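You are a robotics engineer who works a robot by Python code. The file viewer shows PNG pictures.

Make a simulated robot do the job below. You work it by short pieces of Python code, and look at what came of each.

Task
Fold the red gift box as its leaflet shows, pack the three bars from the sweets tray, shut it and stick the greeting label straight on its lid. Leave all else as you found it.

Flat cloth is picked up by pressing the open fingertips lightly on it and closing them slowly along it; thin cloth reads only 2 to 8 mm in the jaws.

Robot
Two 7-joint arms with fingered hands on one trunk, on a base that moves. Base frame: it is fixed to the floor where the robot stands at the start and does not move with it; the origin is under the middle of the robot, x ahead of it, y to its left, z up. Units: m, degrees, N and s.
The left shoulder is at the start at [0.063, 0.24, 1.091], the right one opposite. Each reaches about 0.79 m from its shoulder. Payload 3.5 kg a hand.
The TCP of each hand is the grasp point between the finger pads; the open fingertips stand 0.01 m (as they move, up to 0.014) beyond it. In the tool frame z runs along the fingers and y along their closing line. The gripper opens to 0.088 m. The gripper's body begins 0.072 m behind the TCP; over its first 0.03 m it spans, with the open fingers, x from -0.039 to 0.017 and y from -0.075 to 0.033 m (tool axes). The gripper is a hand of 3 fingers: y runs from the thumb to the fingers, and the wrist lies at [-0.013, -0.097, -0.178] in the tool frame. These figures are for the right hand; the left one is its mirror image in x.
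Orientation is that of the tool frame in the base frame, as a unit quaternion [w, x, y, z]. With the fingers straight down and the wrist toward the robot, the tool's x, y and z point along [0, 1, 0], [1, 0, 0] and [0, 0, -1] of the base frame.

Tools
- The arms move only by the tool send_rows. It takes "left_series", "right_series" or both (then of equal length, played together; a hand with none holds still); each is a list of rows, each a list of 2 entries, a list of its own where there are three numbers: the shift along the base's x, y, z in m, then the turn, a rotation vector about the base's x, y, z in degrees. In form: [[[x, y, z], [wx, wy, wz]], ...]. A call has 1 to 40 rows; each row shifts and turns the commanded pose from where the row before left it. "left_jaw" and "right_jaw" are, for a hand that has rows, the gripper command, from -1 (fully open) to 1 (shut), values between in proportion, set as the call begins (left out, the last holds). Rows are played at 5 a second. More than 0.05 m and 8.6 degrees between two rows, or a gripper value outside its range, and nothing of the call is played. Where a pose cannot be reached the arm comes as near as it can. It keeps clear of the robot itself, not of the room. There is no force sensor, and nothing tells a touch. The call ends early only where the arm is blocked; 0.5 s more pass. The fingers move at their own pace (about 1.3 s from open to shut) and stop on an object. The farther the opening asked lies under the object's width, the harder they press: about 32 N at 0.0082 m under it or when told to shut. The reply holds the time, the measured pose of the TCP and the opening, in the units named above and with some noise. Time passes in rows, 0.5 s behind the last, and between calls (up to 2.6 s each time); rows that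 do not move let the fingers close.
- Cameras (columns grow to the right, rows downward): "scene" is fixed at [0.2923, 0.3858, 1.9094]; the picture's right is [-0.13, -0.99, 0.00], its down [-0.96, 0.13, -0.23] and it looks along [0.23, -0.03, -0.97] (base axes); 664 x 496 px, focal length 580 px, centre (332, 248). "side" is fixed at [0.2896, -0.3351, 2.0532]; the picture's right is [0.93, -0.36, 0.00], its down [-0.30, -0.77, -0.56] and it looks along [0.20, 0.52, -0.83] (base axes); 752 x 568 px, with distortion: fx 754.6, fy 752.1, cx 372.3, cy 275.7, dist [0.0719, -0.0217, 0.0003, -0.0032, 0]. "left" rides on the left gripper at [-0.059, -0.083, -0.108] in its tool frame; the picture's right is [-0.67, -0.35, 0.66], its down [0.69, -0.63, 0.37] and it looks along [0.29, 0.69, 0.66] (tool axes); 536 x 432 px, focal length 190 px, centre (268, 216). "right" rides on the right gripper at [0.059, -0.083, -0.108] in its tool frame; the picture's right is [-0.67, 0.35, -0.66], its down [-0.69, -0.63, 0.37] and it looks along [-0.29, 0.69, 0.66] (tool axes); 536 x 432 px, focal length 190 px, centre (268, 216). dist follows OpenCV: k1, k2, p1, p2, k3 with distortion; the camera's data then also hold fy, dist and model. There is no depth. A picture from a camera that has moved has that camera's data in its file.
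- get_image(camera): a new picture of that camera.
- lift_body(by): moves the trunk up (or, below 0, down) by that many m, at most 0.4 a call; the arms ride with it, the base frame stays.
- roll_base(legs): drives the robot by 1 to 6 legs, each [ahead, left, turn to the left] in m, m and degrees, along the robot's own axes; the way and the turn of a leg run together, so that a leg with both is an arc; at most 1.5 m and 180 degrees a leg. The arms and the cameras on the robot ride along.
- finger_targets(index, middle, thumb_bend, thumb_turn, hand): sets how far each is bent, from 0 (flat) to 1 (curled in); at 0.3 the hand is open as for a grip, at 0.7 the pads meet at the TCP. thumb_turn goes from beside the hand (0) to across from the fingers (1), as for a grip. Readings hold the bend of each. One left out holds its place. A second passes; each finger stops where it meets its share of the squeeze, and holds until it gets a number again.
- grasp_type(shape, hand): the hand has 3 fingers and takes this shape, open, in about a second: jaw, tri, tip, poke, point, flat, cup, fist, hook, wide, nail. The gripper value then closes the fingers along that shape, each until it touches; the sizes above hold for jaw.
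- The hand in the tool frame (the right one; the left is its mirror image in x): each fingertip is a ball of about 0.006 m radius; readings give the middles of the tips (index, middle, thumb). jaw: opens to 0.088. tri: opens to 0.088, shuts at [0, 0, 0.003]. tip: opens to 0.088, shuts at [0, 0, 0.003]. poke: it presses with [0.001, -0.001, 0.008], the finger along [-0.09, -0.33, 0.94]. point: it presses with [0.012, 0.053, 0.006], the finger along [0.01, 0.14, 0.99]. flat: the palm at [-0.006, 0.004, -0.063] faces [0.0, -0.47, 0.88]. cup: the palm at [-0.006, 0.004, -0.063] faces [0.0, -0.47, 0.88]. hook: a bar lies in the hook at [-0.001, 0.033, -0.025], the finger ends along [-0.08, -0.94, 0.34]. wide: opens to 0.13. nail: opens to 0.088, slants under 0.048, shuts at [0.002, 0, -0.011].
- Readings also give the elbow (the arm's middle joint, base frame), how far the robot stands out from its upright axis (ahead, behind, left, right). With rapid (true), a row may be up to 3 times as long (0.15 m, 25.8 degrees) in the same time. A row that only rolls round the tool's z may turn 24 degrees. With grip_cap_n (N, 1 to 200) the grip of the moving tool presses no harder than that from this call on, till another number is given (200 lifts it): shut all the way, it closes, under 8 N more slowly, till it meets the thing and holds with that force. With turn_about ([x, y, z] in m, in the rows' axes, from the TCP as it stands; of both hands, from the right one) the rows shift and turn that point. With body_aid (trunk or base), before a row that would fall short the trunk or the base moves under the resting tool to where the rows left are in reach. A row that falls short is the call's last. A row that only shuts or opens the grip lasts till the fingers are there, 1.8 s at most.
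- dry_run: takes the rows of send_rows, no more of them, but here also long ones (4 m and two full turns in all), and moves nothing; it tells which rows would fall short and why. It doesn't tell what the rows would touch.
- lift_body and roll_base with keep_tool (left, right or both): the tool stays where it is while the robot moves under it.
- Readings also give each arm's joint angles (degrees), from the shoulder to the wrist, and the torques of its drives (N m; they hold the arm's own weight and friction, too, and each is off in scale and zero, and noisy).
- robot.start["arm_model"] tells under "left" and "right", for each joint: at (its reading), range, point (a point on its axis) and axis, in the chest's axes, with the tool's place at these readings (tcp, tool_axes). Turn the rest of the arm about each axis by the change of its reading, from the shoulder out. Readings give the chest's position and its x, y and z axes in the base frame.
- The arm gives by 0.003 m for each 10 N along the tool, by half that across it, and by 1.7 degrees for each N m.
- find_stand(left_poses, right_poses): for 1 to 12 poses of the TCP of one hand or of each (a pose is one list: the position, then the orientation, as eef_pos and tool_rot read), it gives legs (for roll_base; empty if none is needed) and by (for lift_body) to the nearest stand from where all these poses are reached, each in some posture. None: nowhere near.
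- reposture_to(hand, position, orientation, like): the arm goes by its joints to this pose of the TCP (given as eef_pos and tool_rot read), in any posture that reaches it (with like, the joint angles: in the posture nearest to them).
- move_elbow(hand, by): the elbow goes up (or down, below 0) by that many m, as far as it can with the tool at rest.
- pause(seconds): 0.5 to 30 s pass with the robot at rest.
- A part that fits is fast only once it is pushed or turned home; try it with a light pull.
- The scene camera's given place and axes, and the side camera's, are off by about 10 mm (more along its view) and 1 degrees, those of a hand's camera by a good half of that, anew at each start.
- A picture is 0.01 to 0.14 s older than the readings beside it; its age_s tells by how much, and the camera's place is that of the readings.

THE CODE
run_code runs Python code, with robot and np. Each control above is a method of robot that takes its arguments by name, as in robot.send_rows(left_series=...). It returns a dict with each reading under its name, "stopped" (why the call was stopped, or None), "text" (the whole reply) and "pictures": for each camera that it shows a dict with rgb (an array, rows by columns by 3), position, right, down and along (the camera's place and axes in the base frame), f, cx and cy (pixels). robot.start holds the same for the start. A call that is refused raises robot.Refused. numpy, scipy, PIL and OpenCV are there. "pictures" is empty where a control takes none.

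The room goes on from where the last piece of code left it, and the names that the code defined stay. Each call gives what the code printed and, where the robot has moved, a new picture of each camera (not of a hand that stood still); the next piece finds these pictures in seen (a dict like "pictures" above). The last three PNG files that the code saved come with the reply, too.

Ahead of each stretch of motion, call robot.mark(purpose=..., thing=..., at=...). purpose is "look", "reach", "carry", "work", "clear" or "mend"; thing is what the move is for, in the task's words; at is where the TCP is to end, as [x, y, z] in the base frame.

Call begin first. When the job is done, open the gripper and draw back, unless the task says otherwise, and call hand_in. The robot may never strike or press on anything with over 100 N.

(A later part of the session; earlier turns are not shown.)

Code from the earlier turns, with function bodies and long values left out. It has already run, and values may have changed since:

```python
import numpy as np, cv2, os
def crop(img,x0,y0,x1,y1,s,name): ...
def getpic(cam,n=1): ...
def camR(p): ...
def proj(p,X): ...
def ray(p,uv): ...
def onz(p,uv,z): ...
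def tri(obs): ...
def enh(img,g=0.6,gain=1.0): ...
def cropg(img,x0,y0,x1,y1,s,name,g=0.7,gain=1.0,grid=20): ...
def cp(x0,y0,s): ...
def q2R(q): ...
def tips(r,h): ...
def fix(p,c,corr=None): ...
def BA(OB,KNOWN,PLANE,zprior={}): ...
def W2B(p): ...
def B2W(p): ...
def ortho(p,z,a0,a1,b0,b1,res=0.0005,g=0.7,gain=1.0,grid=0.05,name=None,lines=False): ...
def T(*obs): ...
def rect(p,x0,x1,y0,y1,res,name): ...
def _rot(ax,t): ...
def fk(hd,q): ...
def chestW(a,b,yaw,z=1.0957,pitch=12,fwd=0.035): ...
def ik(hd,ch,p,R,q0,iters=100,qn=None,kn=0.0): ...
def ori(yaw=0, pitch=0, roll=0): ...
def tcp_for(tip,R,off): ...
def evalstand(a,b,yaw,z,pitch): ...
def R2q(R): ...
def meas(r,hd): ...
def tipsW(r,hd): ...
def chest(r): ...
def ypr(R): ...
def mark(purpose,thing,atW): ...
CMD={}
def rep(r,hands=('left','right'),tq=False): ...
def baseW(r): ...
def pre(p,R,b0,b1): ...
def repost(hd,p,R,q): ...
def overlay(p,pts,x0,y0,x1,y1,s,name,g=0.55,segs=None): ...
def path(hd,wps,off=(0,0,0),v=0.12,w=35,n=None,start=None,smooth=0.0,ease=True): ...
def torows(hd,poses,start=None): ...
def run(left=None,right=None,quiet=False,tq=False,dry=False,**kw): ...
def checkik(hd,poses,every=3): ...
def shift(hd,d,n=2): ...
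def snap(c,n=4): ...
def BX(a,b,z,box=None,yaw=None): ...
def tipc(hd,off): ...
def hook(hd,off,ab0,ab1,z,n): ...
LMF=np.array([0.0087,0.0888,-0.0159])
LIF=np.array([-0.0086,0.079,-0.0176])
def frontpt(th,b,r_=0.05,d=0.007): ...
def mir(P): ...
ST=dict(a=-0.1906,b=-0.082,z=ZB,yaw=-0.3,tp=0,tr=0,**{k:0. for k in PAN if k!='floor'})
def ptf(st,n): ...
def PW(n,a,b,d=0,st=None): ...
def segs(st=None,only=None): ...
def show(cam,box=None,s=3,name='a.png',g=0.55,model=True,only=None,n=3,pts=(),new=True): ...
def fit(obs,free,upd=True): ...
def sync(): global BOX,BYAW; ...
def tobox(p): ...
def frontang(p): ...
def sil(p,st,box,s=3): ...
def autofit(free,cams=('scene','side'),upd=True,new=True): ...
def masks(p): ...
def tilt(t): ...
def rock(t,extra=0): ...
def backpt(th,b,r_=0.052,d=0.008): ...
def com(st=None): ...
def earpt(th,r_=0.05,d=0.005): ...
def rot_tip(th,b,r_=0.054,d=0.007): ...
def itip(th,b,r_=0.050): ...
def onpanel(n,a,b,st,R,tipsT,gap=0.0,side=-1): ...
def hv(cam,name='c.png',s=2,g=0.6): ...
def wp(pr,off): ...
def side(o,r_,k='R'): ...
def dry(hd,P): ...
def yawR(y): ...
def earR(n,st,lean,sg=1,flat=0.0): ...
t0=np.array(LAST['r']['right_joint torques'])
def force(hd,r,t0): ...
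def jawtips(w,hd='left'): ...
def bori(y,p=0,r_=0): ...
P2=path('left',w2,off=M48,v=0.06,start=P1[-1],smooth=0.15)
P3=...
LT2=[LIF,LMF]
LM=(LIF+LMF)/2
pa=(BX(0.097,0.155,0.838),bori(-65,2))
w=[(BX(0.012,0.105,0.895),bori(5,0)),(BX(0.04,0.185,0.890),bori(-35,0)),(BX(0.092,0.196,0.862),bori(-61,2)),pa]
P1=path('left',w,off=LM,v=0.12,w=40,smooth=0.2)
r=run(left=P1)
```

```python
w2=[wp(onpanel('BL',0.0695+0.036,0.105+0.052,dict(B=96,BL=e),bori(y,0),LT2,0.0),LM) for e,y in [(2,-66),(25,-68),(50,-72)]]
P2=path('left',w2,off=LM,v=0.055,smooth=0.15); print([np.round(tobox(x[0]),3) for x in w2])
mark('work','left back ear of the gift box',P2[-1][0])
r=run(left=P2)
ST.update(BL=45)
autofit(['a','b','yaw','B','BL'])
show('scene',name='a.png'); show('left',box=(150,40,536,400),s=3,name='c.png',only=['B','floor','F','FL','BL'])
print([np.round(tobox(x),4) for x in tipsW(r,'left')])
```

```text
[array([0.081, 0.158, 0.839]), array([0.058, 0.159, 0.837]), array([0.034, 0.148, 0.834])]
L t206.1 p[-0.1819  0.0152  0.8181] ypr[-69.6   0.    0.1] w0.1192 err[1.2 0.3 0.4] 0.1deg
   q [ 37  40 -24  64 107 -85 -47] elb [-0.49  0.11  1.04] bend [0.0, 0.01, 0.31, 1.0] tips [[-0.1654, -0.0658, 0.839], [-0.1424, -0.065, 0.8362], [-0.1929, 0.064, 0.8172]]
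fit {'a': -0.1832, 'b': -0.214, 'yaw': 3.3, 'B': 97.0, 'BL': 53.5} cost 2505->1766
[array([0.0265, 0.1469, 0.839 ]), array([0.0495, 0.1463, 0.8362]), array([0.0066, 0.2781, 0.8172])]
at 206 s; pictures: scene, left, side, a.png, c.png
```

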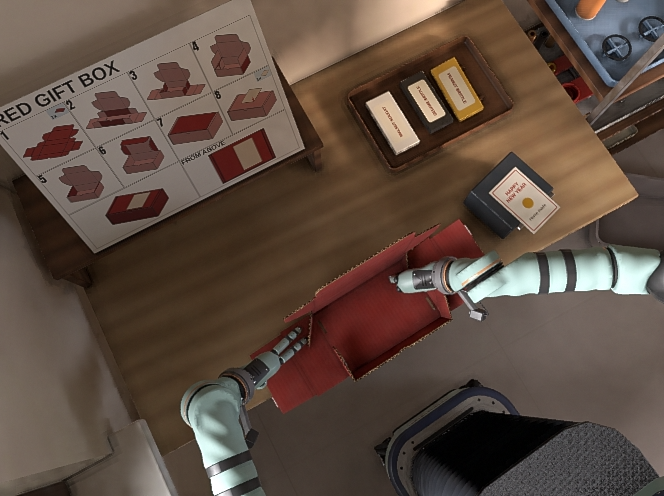

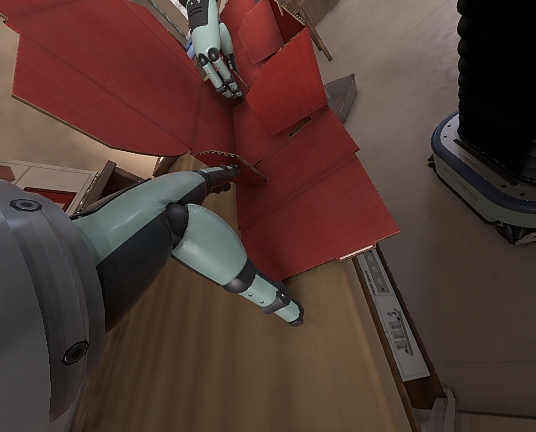

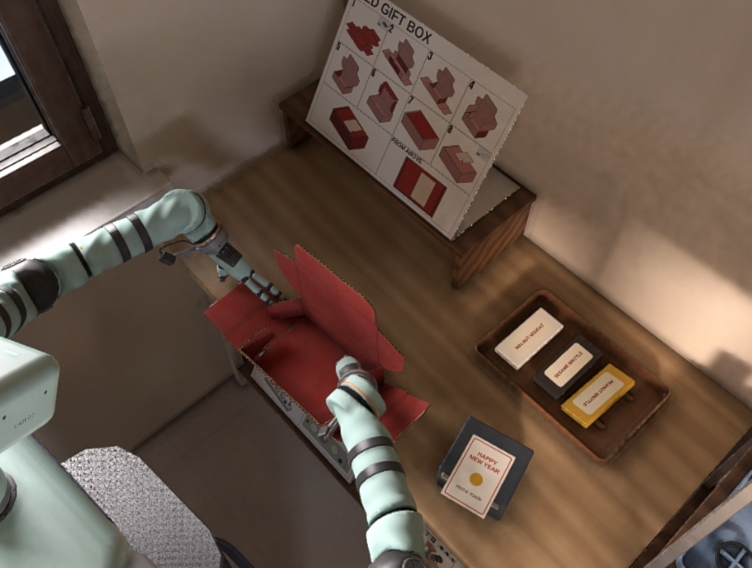

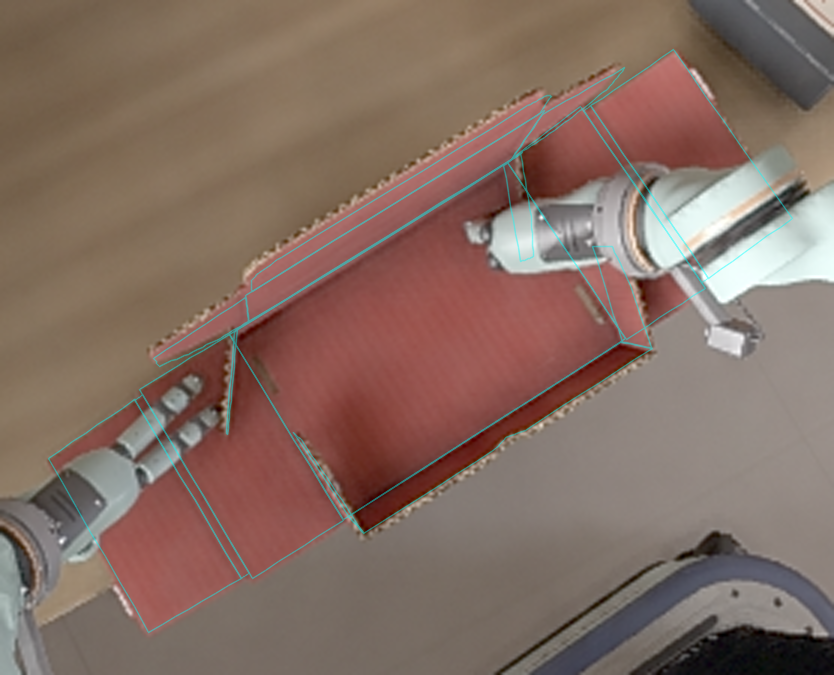

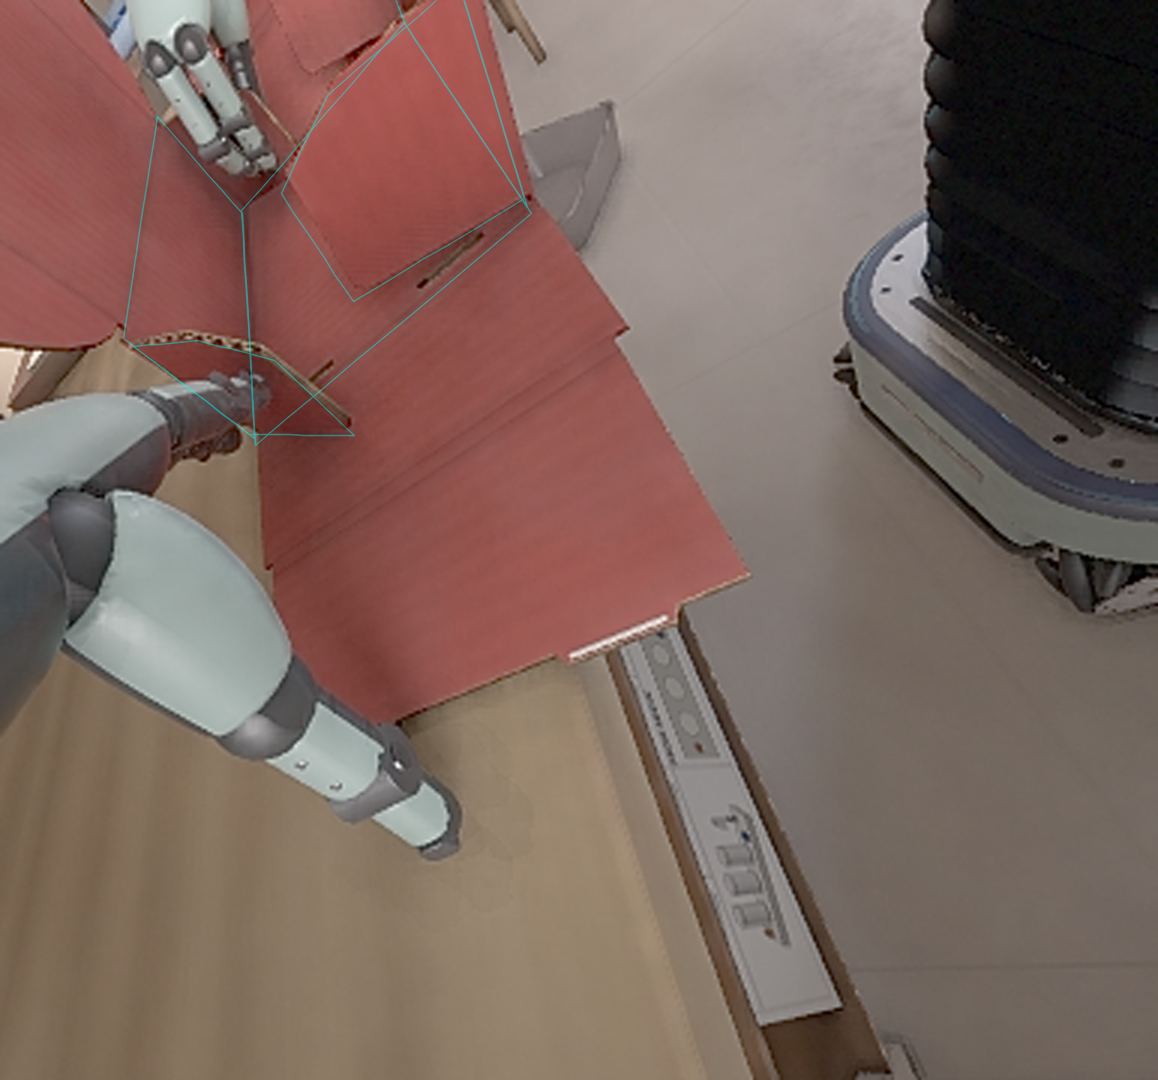

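```python
w2=[wp(onpanel('BL',0.0695+0.035,0.105+0.044,dict(B=93,BL=e),bori(y,0),LT2,g),LM) for e,y,g in [(70,-74,0),(92,-76,-0.001),(112,-76,-0.002),(128,-74,-0.002),(139,-72,-0.002)]]
P2=path('left',w2,off=LM,v=0.055,smooth=0.15); print([np.round(tobox(x[0]),3) for x in w2])
P2=[CMD['left']]+P2
mark('work','left back ear of the gift box',P2[-1][0])
r=run(left=P2,right=shift('right',[0.0015,0,0.0058],2),tq=True)
ST.update(BL=130,B=93)
autofit(['a','b','yaw','B','BL'])
show('scene',name='a.png'); show('left',box=(150,40,536,400),s=3,name='c.png',only=['B','floor','F','FL','BL']);show('right',box=(180,20,400,300),s=4,name='b.png',only=['BR','B','floor','F','FL','BL'])
print([np.round(tobox(x),4) for x in tipsW(r,'left')],force('right',r,t0))
```

```text
[array([0.029, 0.128, 0.835]), array([0.023, 0.113, 0.835]), array([0.023, 0.099, 0.835]), array([0.025, 0.088, 0.835]), array([0.028, 0.081, 0.835])]
L t208.7 p[-0.1894 -0.0497  0.8191] ypr[-68.1   0.3  -0.1] w0.1195 err[1.  3.7 1. ] 0.6deg
   q [ 35  37 -28  74 100 -80 -36] elb [-0.5   0.1   1.02] bend [0.0, 0.03, 0.31, 1.0] tips [[-0.1649, -0.1292, 0.8425], [-0.1435, -0.1224, 0.8307], [-0.2016, -0.0012, 0.8179]]
   tq [13.54, -1.24, 1.53, 7.11, 2.21, 0.98, -0.41]
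R t208.7 p[-0.1438 -0.3011  0.8251] ypr[ 69.5   2.  -20.5] w0.0000 err[ 2.7 -3.2  1. ] 0.6deg
   q [ 51  32 -64  85  50 -48   9] elb [-0.38 -0.62  1.05] bend [0.7, 0.72, 0.7, 1.0] tips [[-0.145, -0.2969, 0.82], [-0.136, -0.3051, 0.827], [-0.1489, -0.3063, 0.8221]]
   tq [6.57, -3.51, 1.27, 3.63, 1.2, 1.79, 0.28]
fit {'a': -0.1898, 'b': -0.235, 'yaw': 2.9, 'B': 97.0, 'BL': 132.0} cost 10270->2083
[array([0.0302, 0.1044, 0.8425]), array([0.0519, 0.1101, 0.8307]), array([-0.    ,  0.2341,  0.8179])] [-0.4 10.  -5.5]
at 209 s; pictures: scene, right, left, side, a.png, c.png, b.png
```

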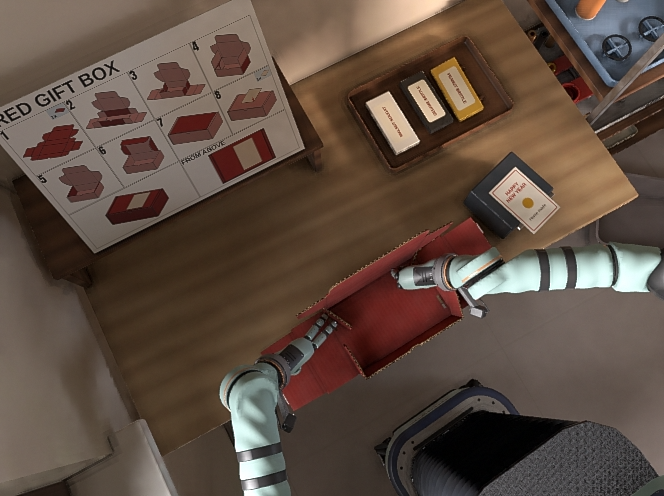

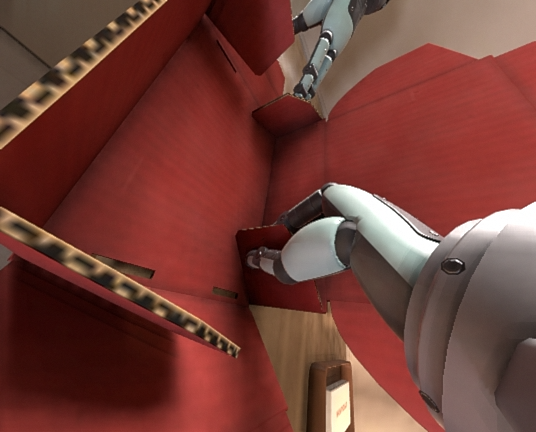

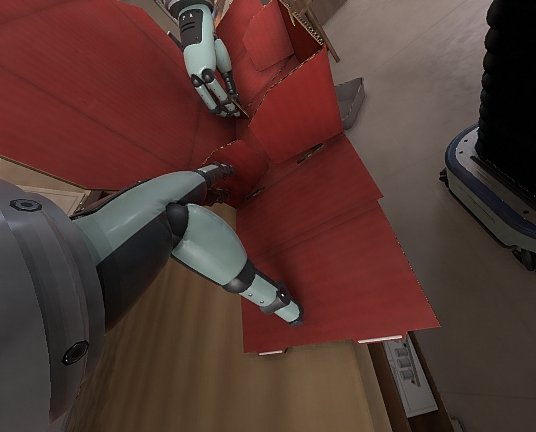

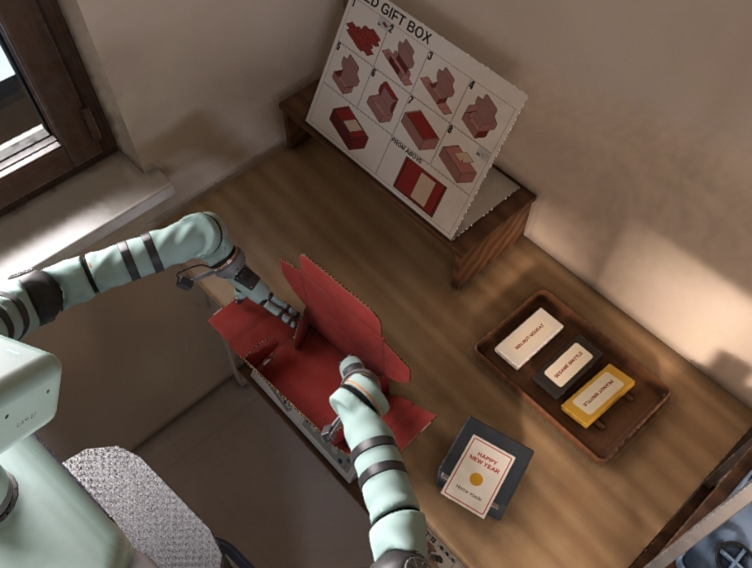

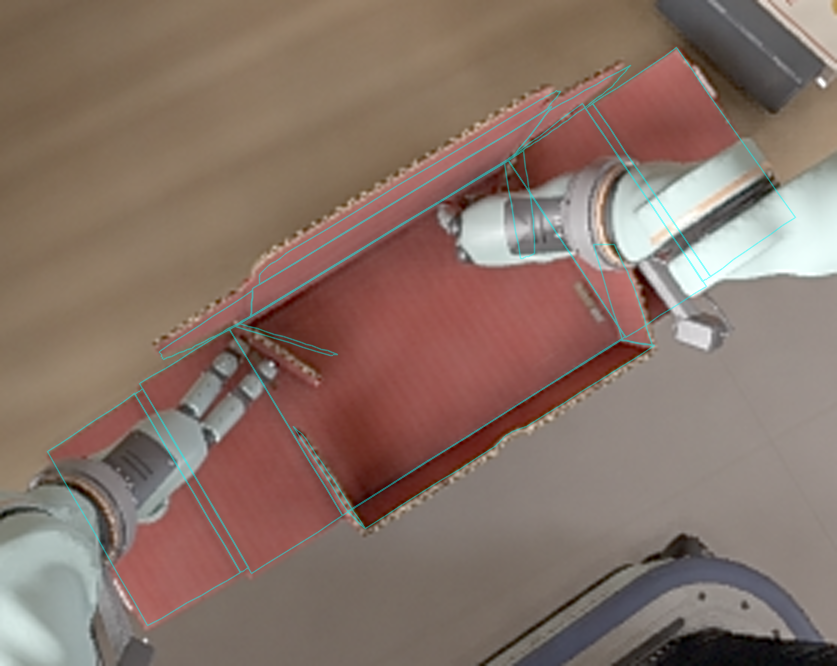

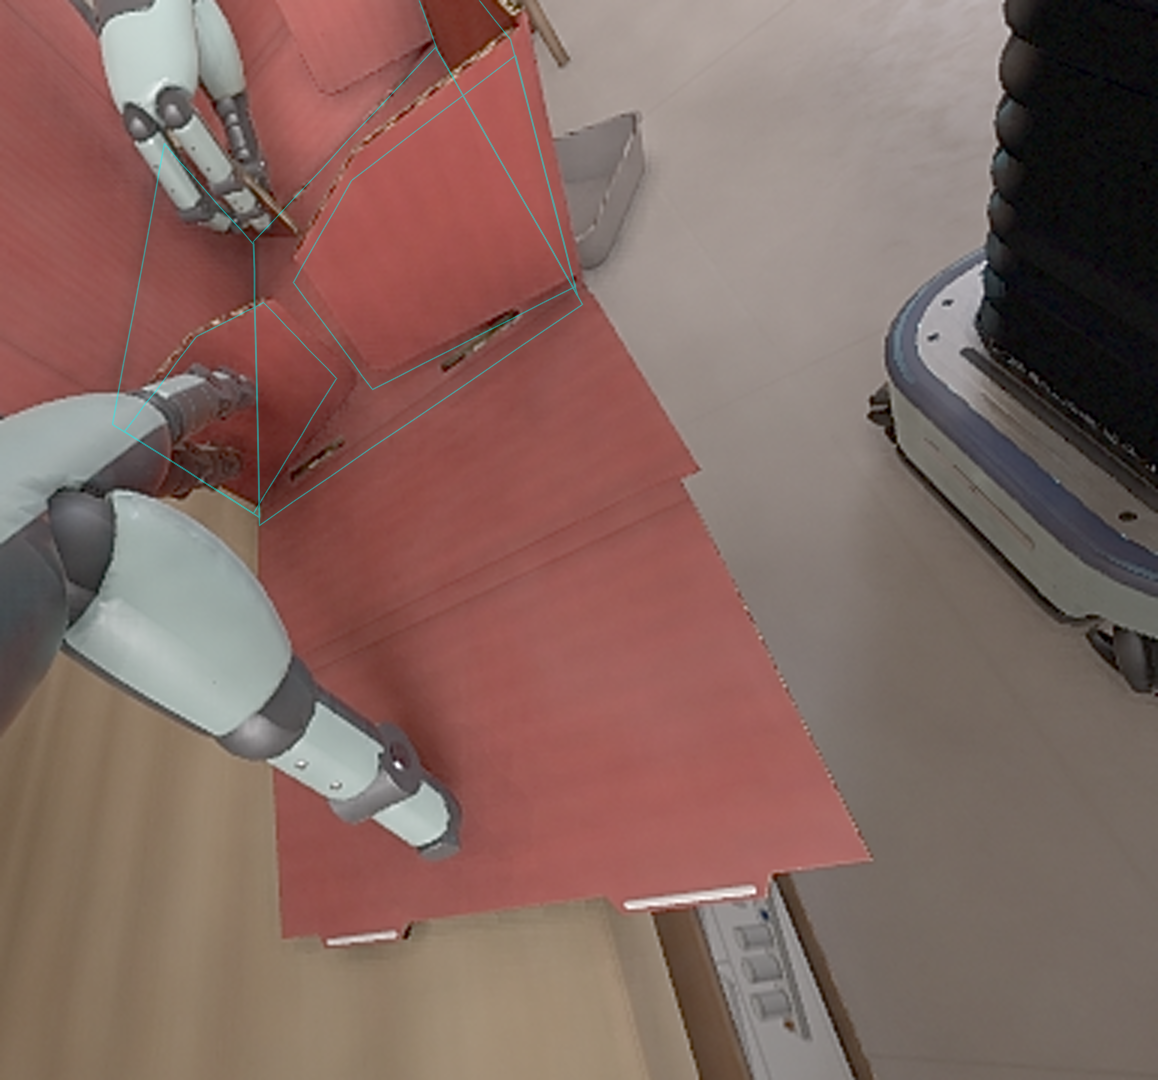

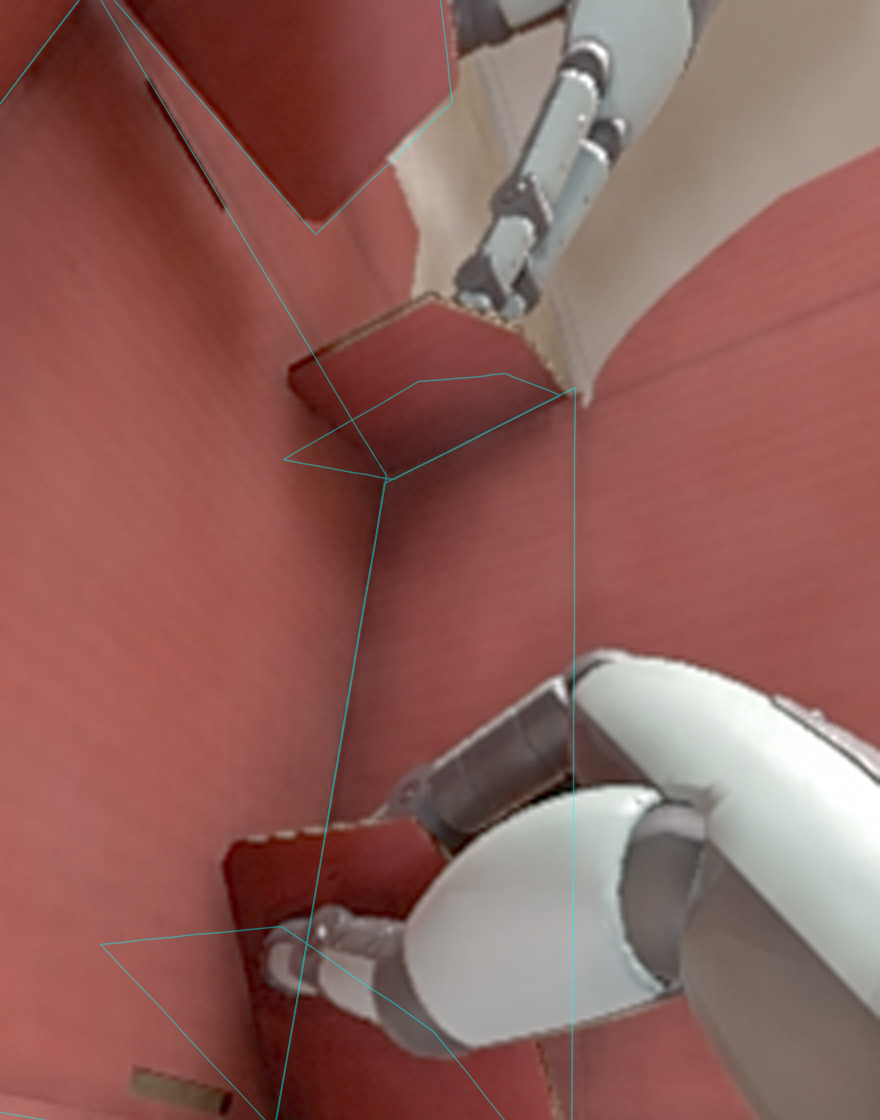

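```python
fit([('right',(228,850),'BR',0.075,-0.17),('right',(290,374),'BL',0.075,0.17),('right',(435,295),'BL',0.119,0.17),('left',(352,388),'BL',0.075,0.17),('left',(268,300),'BL',0.119,0.17)],['BR','BL','B'])
def topanel(n,p,st=None):
    R,t=ptf(st or ST,n); return R.T@(np.asarray(p)-t)
print([np.round(topanel('BR',x),4) for x in tipsW(r,'right')], np.round(topanel('BR',meas(r,'right')[0]),4))
print(r['right_fingertips'])
show('right',box=(180,20,400,330),s=3,name='b.png',only=['BR','B','floor','F','FL','BL']); show('left',box=(150,0,336,200),s=5,name='c.png',only=['B','floor','BR','BL'])
```

```text
{'BR': 142.3, 'BL': 112.4, 'B': 90.8} res [ 0.3  0.8 -0.8 -0.1 -0.5  1.3  0.6 -0.8 -0.8  4.1]
[array([ 0.0879, -0.1543,  0.0031]), array([ 0.0948, -0.1422,  0.0047]), array([ 0.0901, -0.1497, -0.0059])] [ 0.093  -0.1503  0.0013]
[[0.0042, 0.0034, 0.004], [-0.0088, -0.001, 0.0012], [0.0038, -0.0067, 0.0015]]
at 209 s; pictures: b.png, c.png
```

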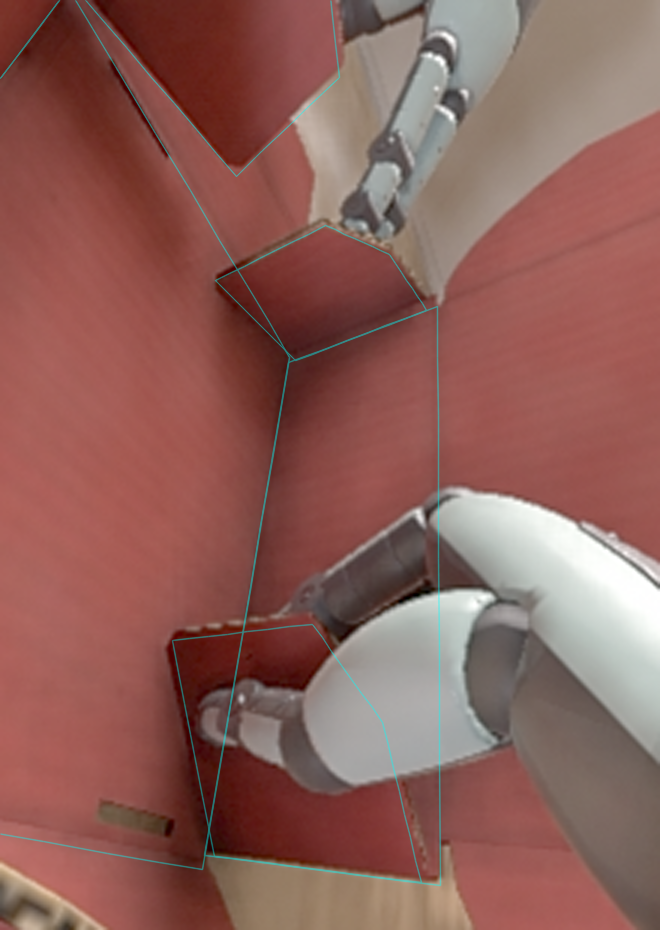

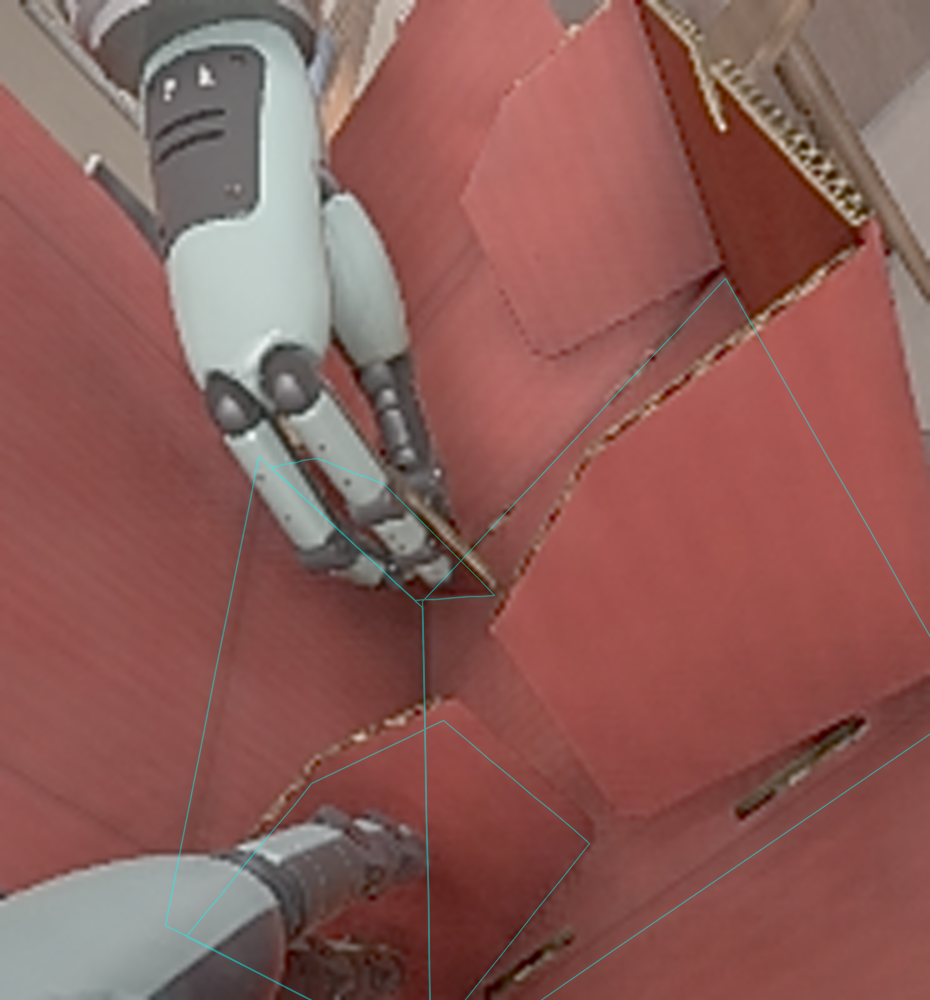

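```python
ST['b']+=0.003; sync()
stR=dict(B=88,BR=136)
pR=PW('BR',0.093,-0.150,0.0,dict(ST,**stR))+[0,0,0.0015]; RR=bori(53,3,-20)
print(np.round(pR-CMD['right'][0],4),np.round(tobox(pR),4))
Pr=[CMD['right']]+path('right',[(pR,RR)],n=5)
w2=[(BX(0.033,0.112,0.839),bori(-66,-4))]+[wp(onpanel('BL',0.0695+0.035,0.105+0.050,dict(B=88,BL=e),bori(y,p_),LT2,g),LM) for e,y,p_,g in [(104,-60,-8,0.001),(120,-54,-10,-0.001),(132,-50,-10,-0.002),(141,-48,-10,-0.002)]]
P2=path('left',w2,off=LM,v=0.04,w=20,smooth=0.12); print([np.round(tobox(x[0]),3) for x in w2],len(P2))
print([(np.round(tobox(p+R@LIF),3),np.round(tobox(p+R@LMF),3)) for p,R in P2[::2]])
checkik('left',P2); checkik('right',Pr)
mark('mend','left back ear of the gift box',P2[-1][0])
r=run(left=P2,right=Pr,tq=True)
ST.update(stR); ST.update(BL=138)
autofit(['a','b','yaw','B','F'])
show('scene',name='a.png'); show('left',box=(150,0,536,400),s=3,name='c.png',only=['B','floor','F','FL','BL','BR']);show('right',box=(150,0,400,330),s=3,name='b.png',only=['BR','B','floor','F','FL','BL'])
print([np.round(tobox(x),4) for x in tipsW(r,'left')],force('right',r,t0))
```

```text
[-0.0005 -0.0046  0.004 ] [ 0.0391 -0.0726  0.8281]
[array([0.033, 0.112, 0.839]), array([0.02 , 0.103, 0.839]), array([0.022, 0.089, 0.839]), array([0.027, 0.079, 0.839]), array([0.03 , 0.073, 0.838])] 10
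[(array([0.025, 0.105, 0.837]), array([0.044, 0.101, 0.835])), (array([0.021, 0.111, 0.84 ]), array([0.04 , 0.109, 0.838])), (array([0.011, 0.101, 0.84 ]), array([0.031, 0.102, 0.837])), (array([0.013, 0.087, 0.84 ]), array([0.033, 0.089, 0.837])), (array([0.018, 0.075, 0.84 ]), array([0.038, 0.079, 0.837]))]
left ik err 0.0001 margin 49 [ 34.  38. -36.  95.  76. -82.  13.] end [ 34.  38. -36.  95.  76. -82.  13.] elbow [-0.51  0.11  1.02]
right ik err 0.0001 margin 52 [ 46.  29. -58.  87.  39. -59.  27.] end [ 46.  29. -58.  87.  39. -59.  27.] elbow [-0.39 -0.61  1.03]
L t212.0 p[-0.2254 -0.0976  0.8387] ypr[-45.4 -10.1  -0. ] w0.1174 err[-1.8 -0.9  2.2] 0.4deg
   q [ 34  39 -36  96  77 -82  14] elb [-0.5   0.11  1.02] bend [0.0, 0.0, 0.32, 1.0] tips [[-0.1734, -0.1629, 0.8445], [-0.1552, -0.156, 0.8398], [-0.255, -0.058, 0.8465]]
   tq [10.48, 5.29, 4.26, 3.6, 0.07, 0.15, -0.1]
R t212.0 p[-0.147  -0.3018  0.8259] ypr[ 55.5   3.4 -20. ] w0.0000 err[ 0.   0.8 -2.2] 0.5deg
   q [ 46  28 -58  88  38 -59  28] elb [-0.39 -0.61  1.03] bend [0.71, 0.7, 0.7, 1.0] tips [[-0.1488, -0.2983, 0.8214], [-0.1356, -0.304, 0.826], [-0.1479, -0.3085, 0.8252]]
   tq [7.4, 2.6, 3.35, 1.45, -0.23, 0.22, 0.03]
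fit {'a': -0.1812, 'b': -0.2195, 'yaw': 0.3, 'B': 91.0, 'F': 80.5} cost 8169->2937
[array([0.0081, 0.0566, 0.8445]), array([0.0263, 0.0634, 0.8398]), array([-0.0729,  0.1618,  0.8465])] [ 0.6 -0.4  0.1]
at 212 s; pictures: scene, right, left, side, a.png, c.png, b.png
```

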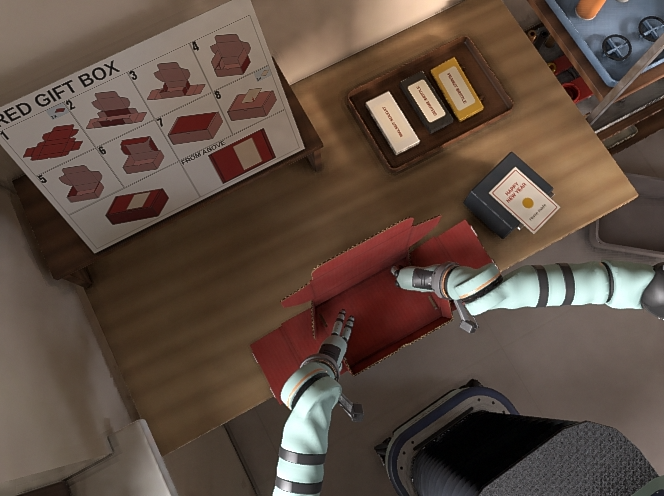

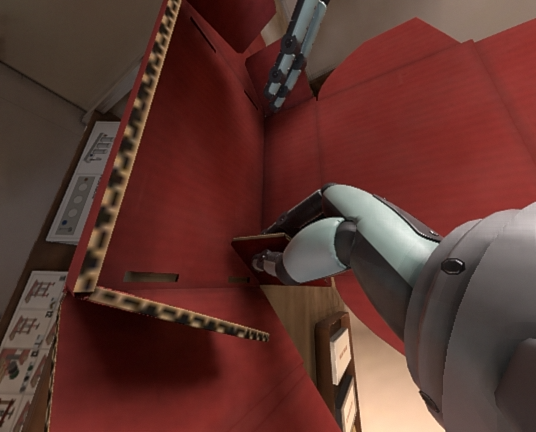

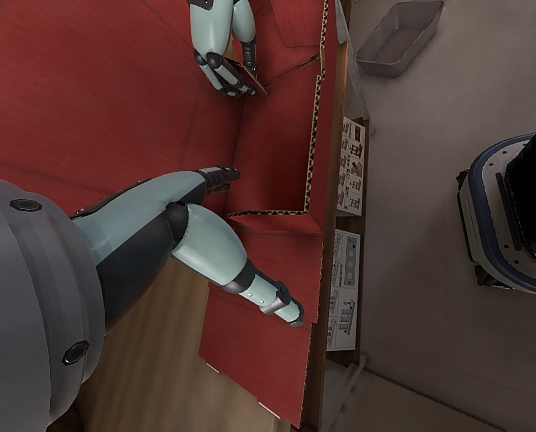

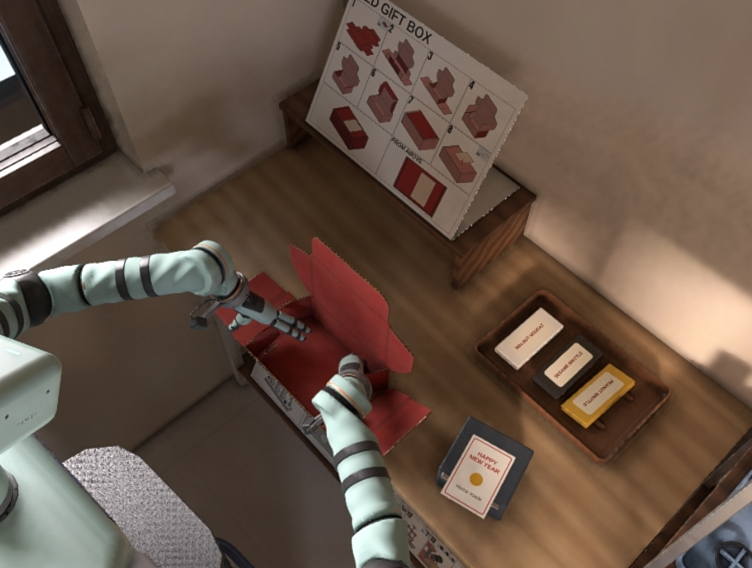

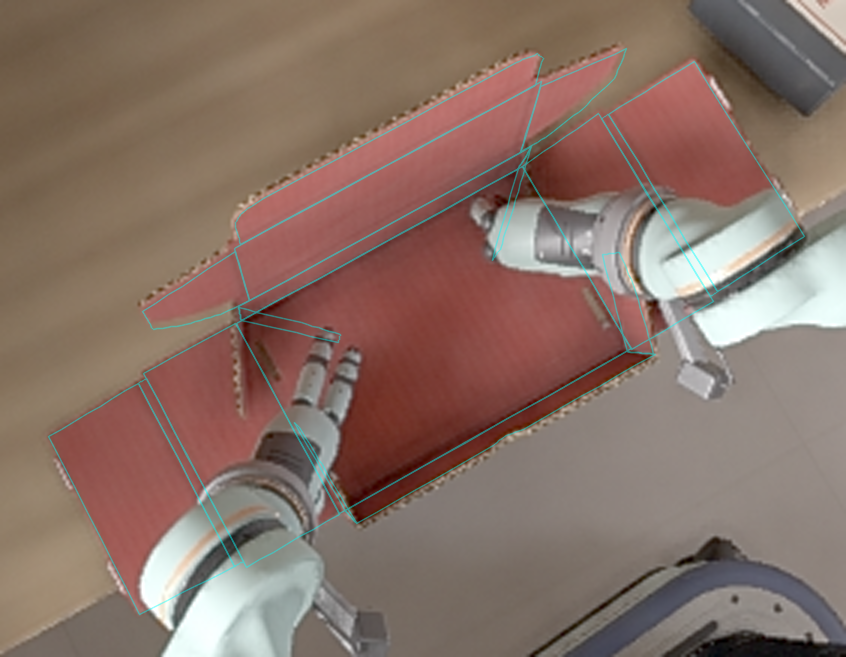

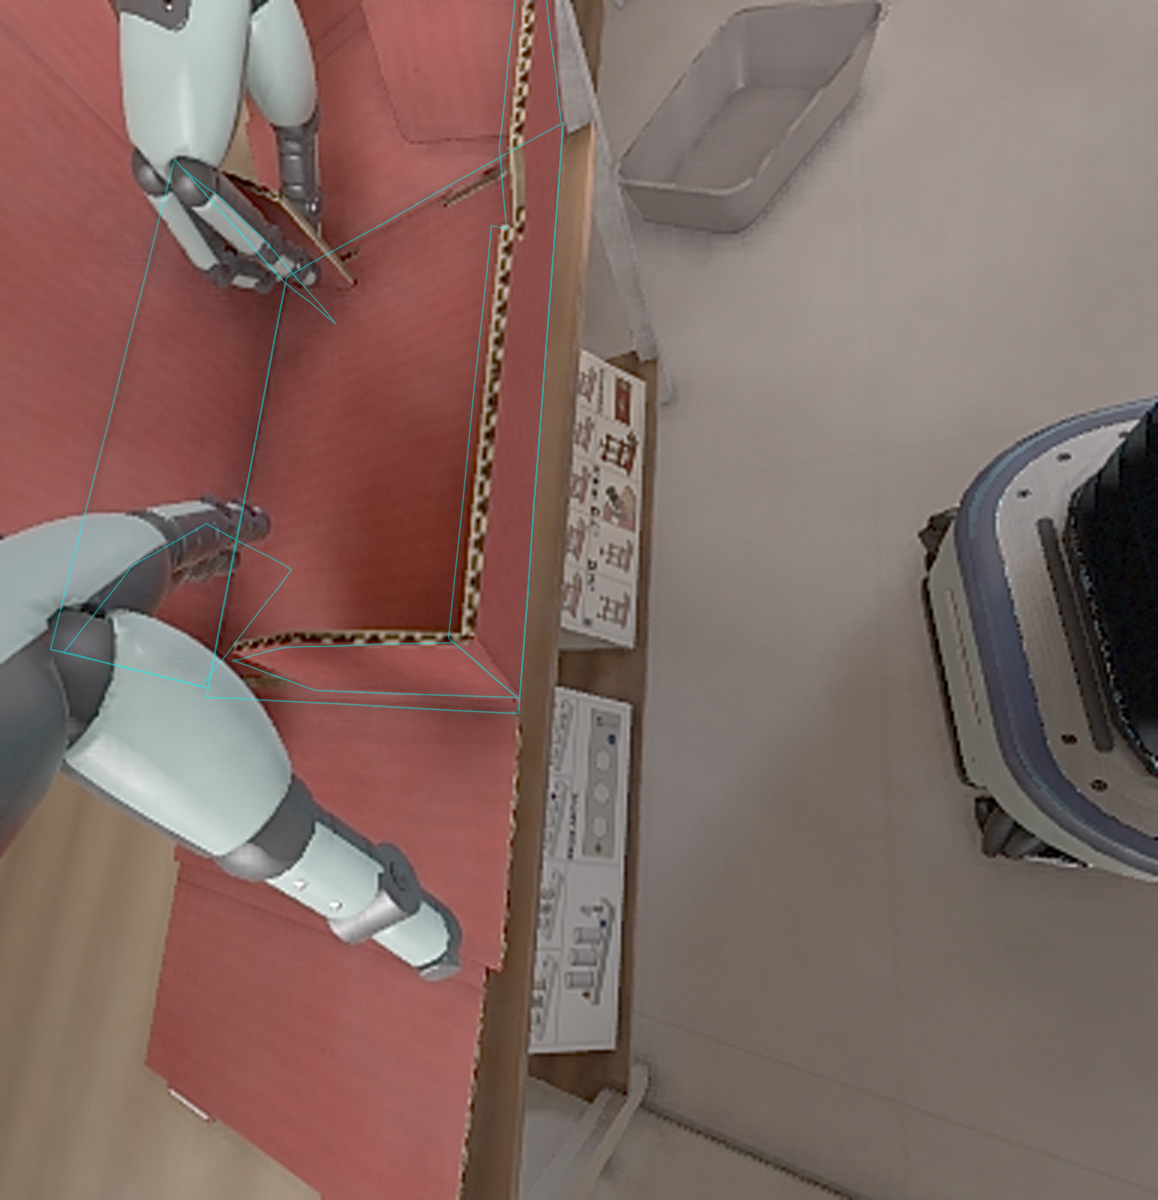

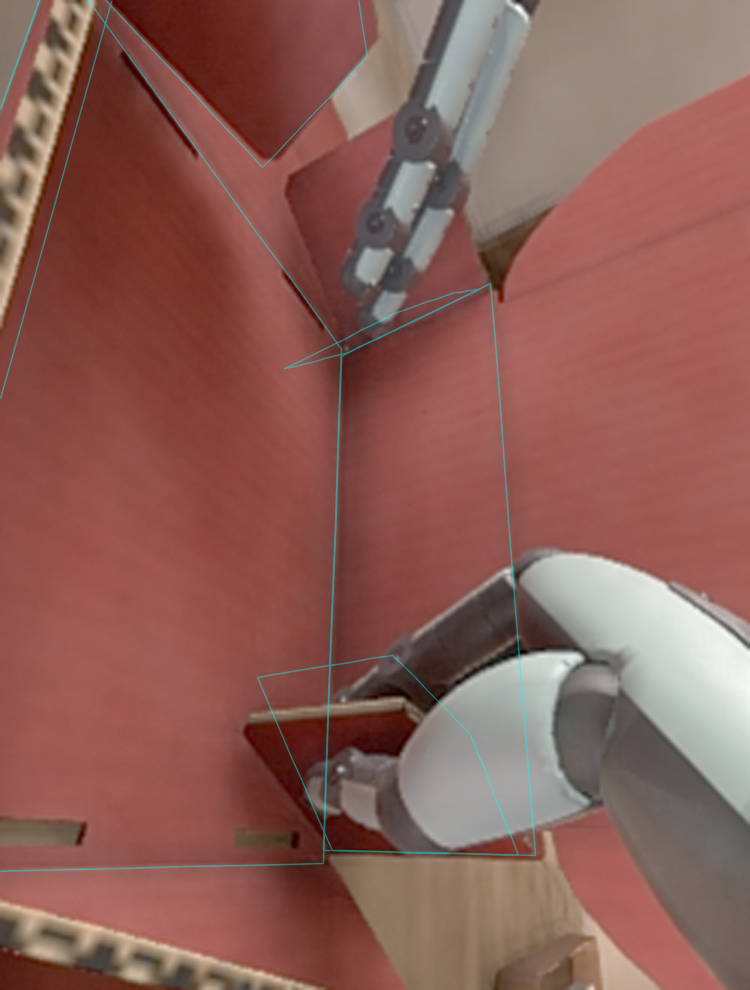

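```python
fit([('right',(247,722),'BR',0.075,-0.17),('right',(287,192),'BL',0.075,0.17),('scene',(241,415),'BL',0.119,0.17),('right',(495,290),'B',0.1385,0.105),('right',(541,858),'B',0.1385,-0.105)],['BR','BL','B'])
print(np.round(topanel('BR',meas(r,'right')[0]),4))
ST.update(F=78)
rB,sB=0.0695+0.032,0.105+0.043
pE=PW('BL',rB,sB,-0.001)-[0,0,0.002]; RE=bori(-108,0,12); print(np.round(tobox(pE),3))
P1=path('left',[(CMD['left'][0]+[0.005,0.003,0.055],bori(-60,-8,2)),(pE+[-0.004,0,0.058],bori(-105,0,11)),(pE,RE)],v=0.10,w=40,smooth=0.2)
print(len(P1)); checkik('left',P1)
T39,TH39=jawtips(0.039)
print([(np.round(tobox(p+R@T39[0]),3),np.round(tobox(p+R@TH39),3)) for p,R in P1[-6:]])
```

```text
{'BR': 119.7, 'BL': 65.7, 'B': 86.2} res [-2.5 -1.2 -1.6 -4.6  0.6 -2.4 -0.3  1.8 -0.6 -1. ]
[ 0.091  -0.1485  0.0011]
[0.033 0.124 0.835]
15
left ik err 0.0000 margin 47 [ 37.  41. -35.  97.  85. -84.   5.] end [ 51.  27. -30.  50. 112. -97. -76.] elbow [-0.42  0.04  1.05]
[(array([0.013, 0.1  , 0.887]), array([0.026, 0.149, 0.89 ])), (array([0.017, 0.1  , 0.88 ]), array([0.034, 0.148, 0.883])), (array([0.019, 0.1  , 0.868]), array([0.038, 0.148, 0.871])), (array([0.02 , 0.1  , 0.854]), array([0.039, 0.148, 0.857])), (array([0.02 , 0.101, 0.841]), array([0.04 , 0.148, 0.844])), (array([0.021, 0.101, 0.831]), array([0.041, 0.148, 0.834]))]
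at 212 s; pictures: none, as the robot has not moved
```

```python
mark('mend','left back ear of the gift box',pE)
r=run(left=P1,left_jaw=0.1)
show('left',box=(130,100,400,380),s=4,name='c.png',only=['B','floor','FL','BL']);show('right',box=(190,0,380,200),s=5,name='b.png',only=['B','floor','FL','BL'])
print([np.round(topanel('BL',x),4) for x in tipsW(r,'left')])
```

```text
L t215.5 p[-0.1494 -0.0959  0.8348] ypr[-1.078e+02  1.000e-01  1.160e+01] w0.0389 err[-0.5 -0.2  0.3] 0.4deg
   q [ 50  28 -31  53 113 -97 -74] elb [-0.42  0.05  1.05] bend [0.52, 0.52, 0.53, 1.0] tips [[-0.1608, -0.1191, 0.8313], [-0.148, -0.1234, 0.8333], [-0.1407, -0.0696, 0.8326]]
[array([0.0955, 0.149 , 0.025 ]), array([0.0983, 0.1358, 0.0238]), array([ 0.0981,  0.1509, -0.0283])]
at 216 s; pictures: scene, left, side, c.png, b.png
```

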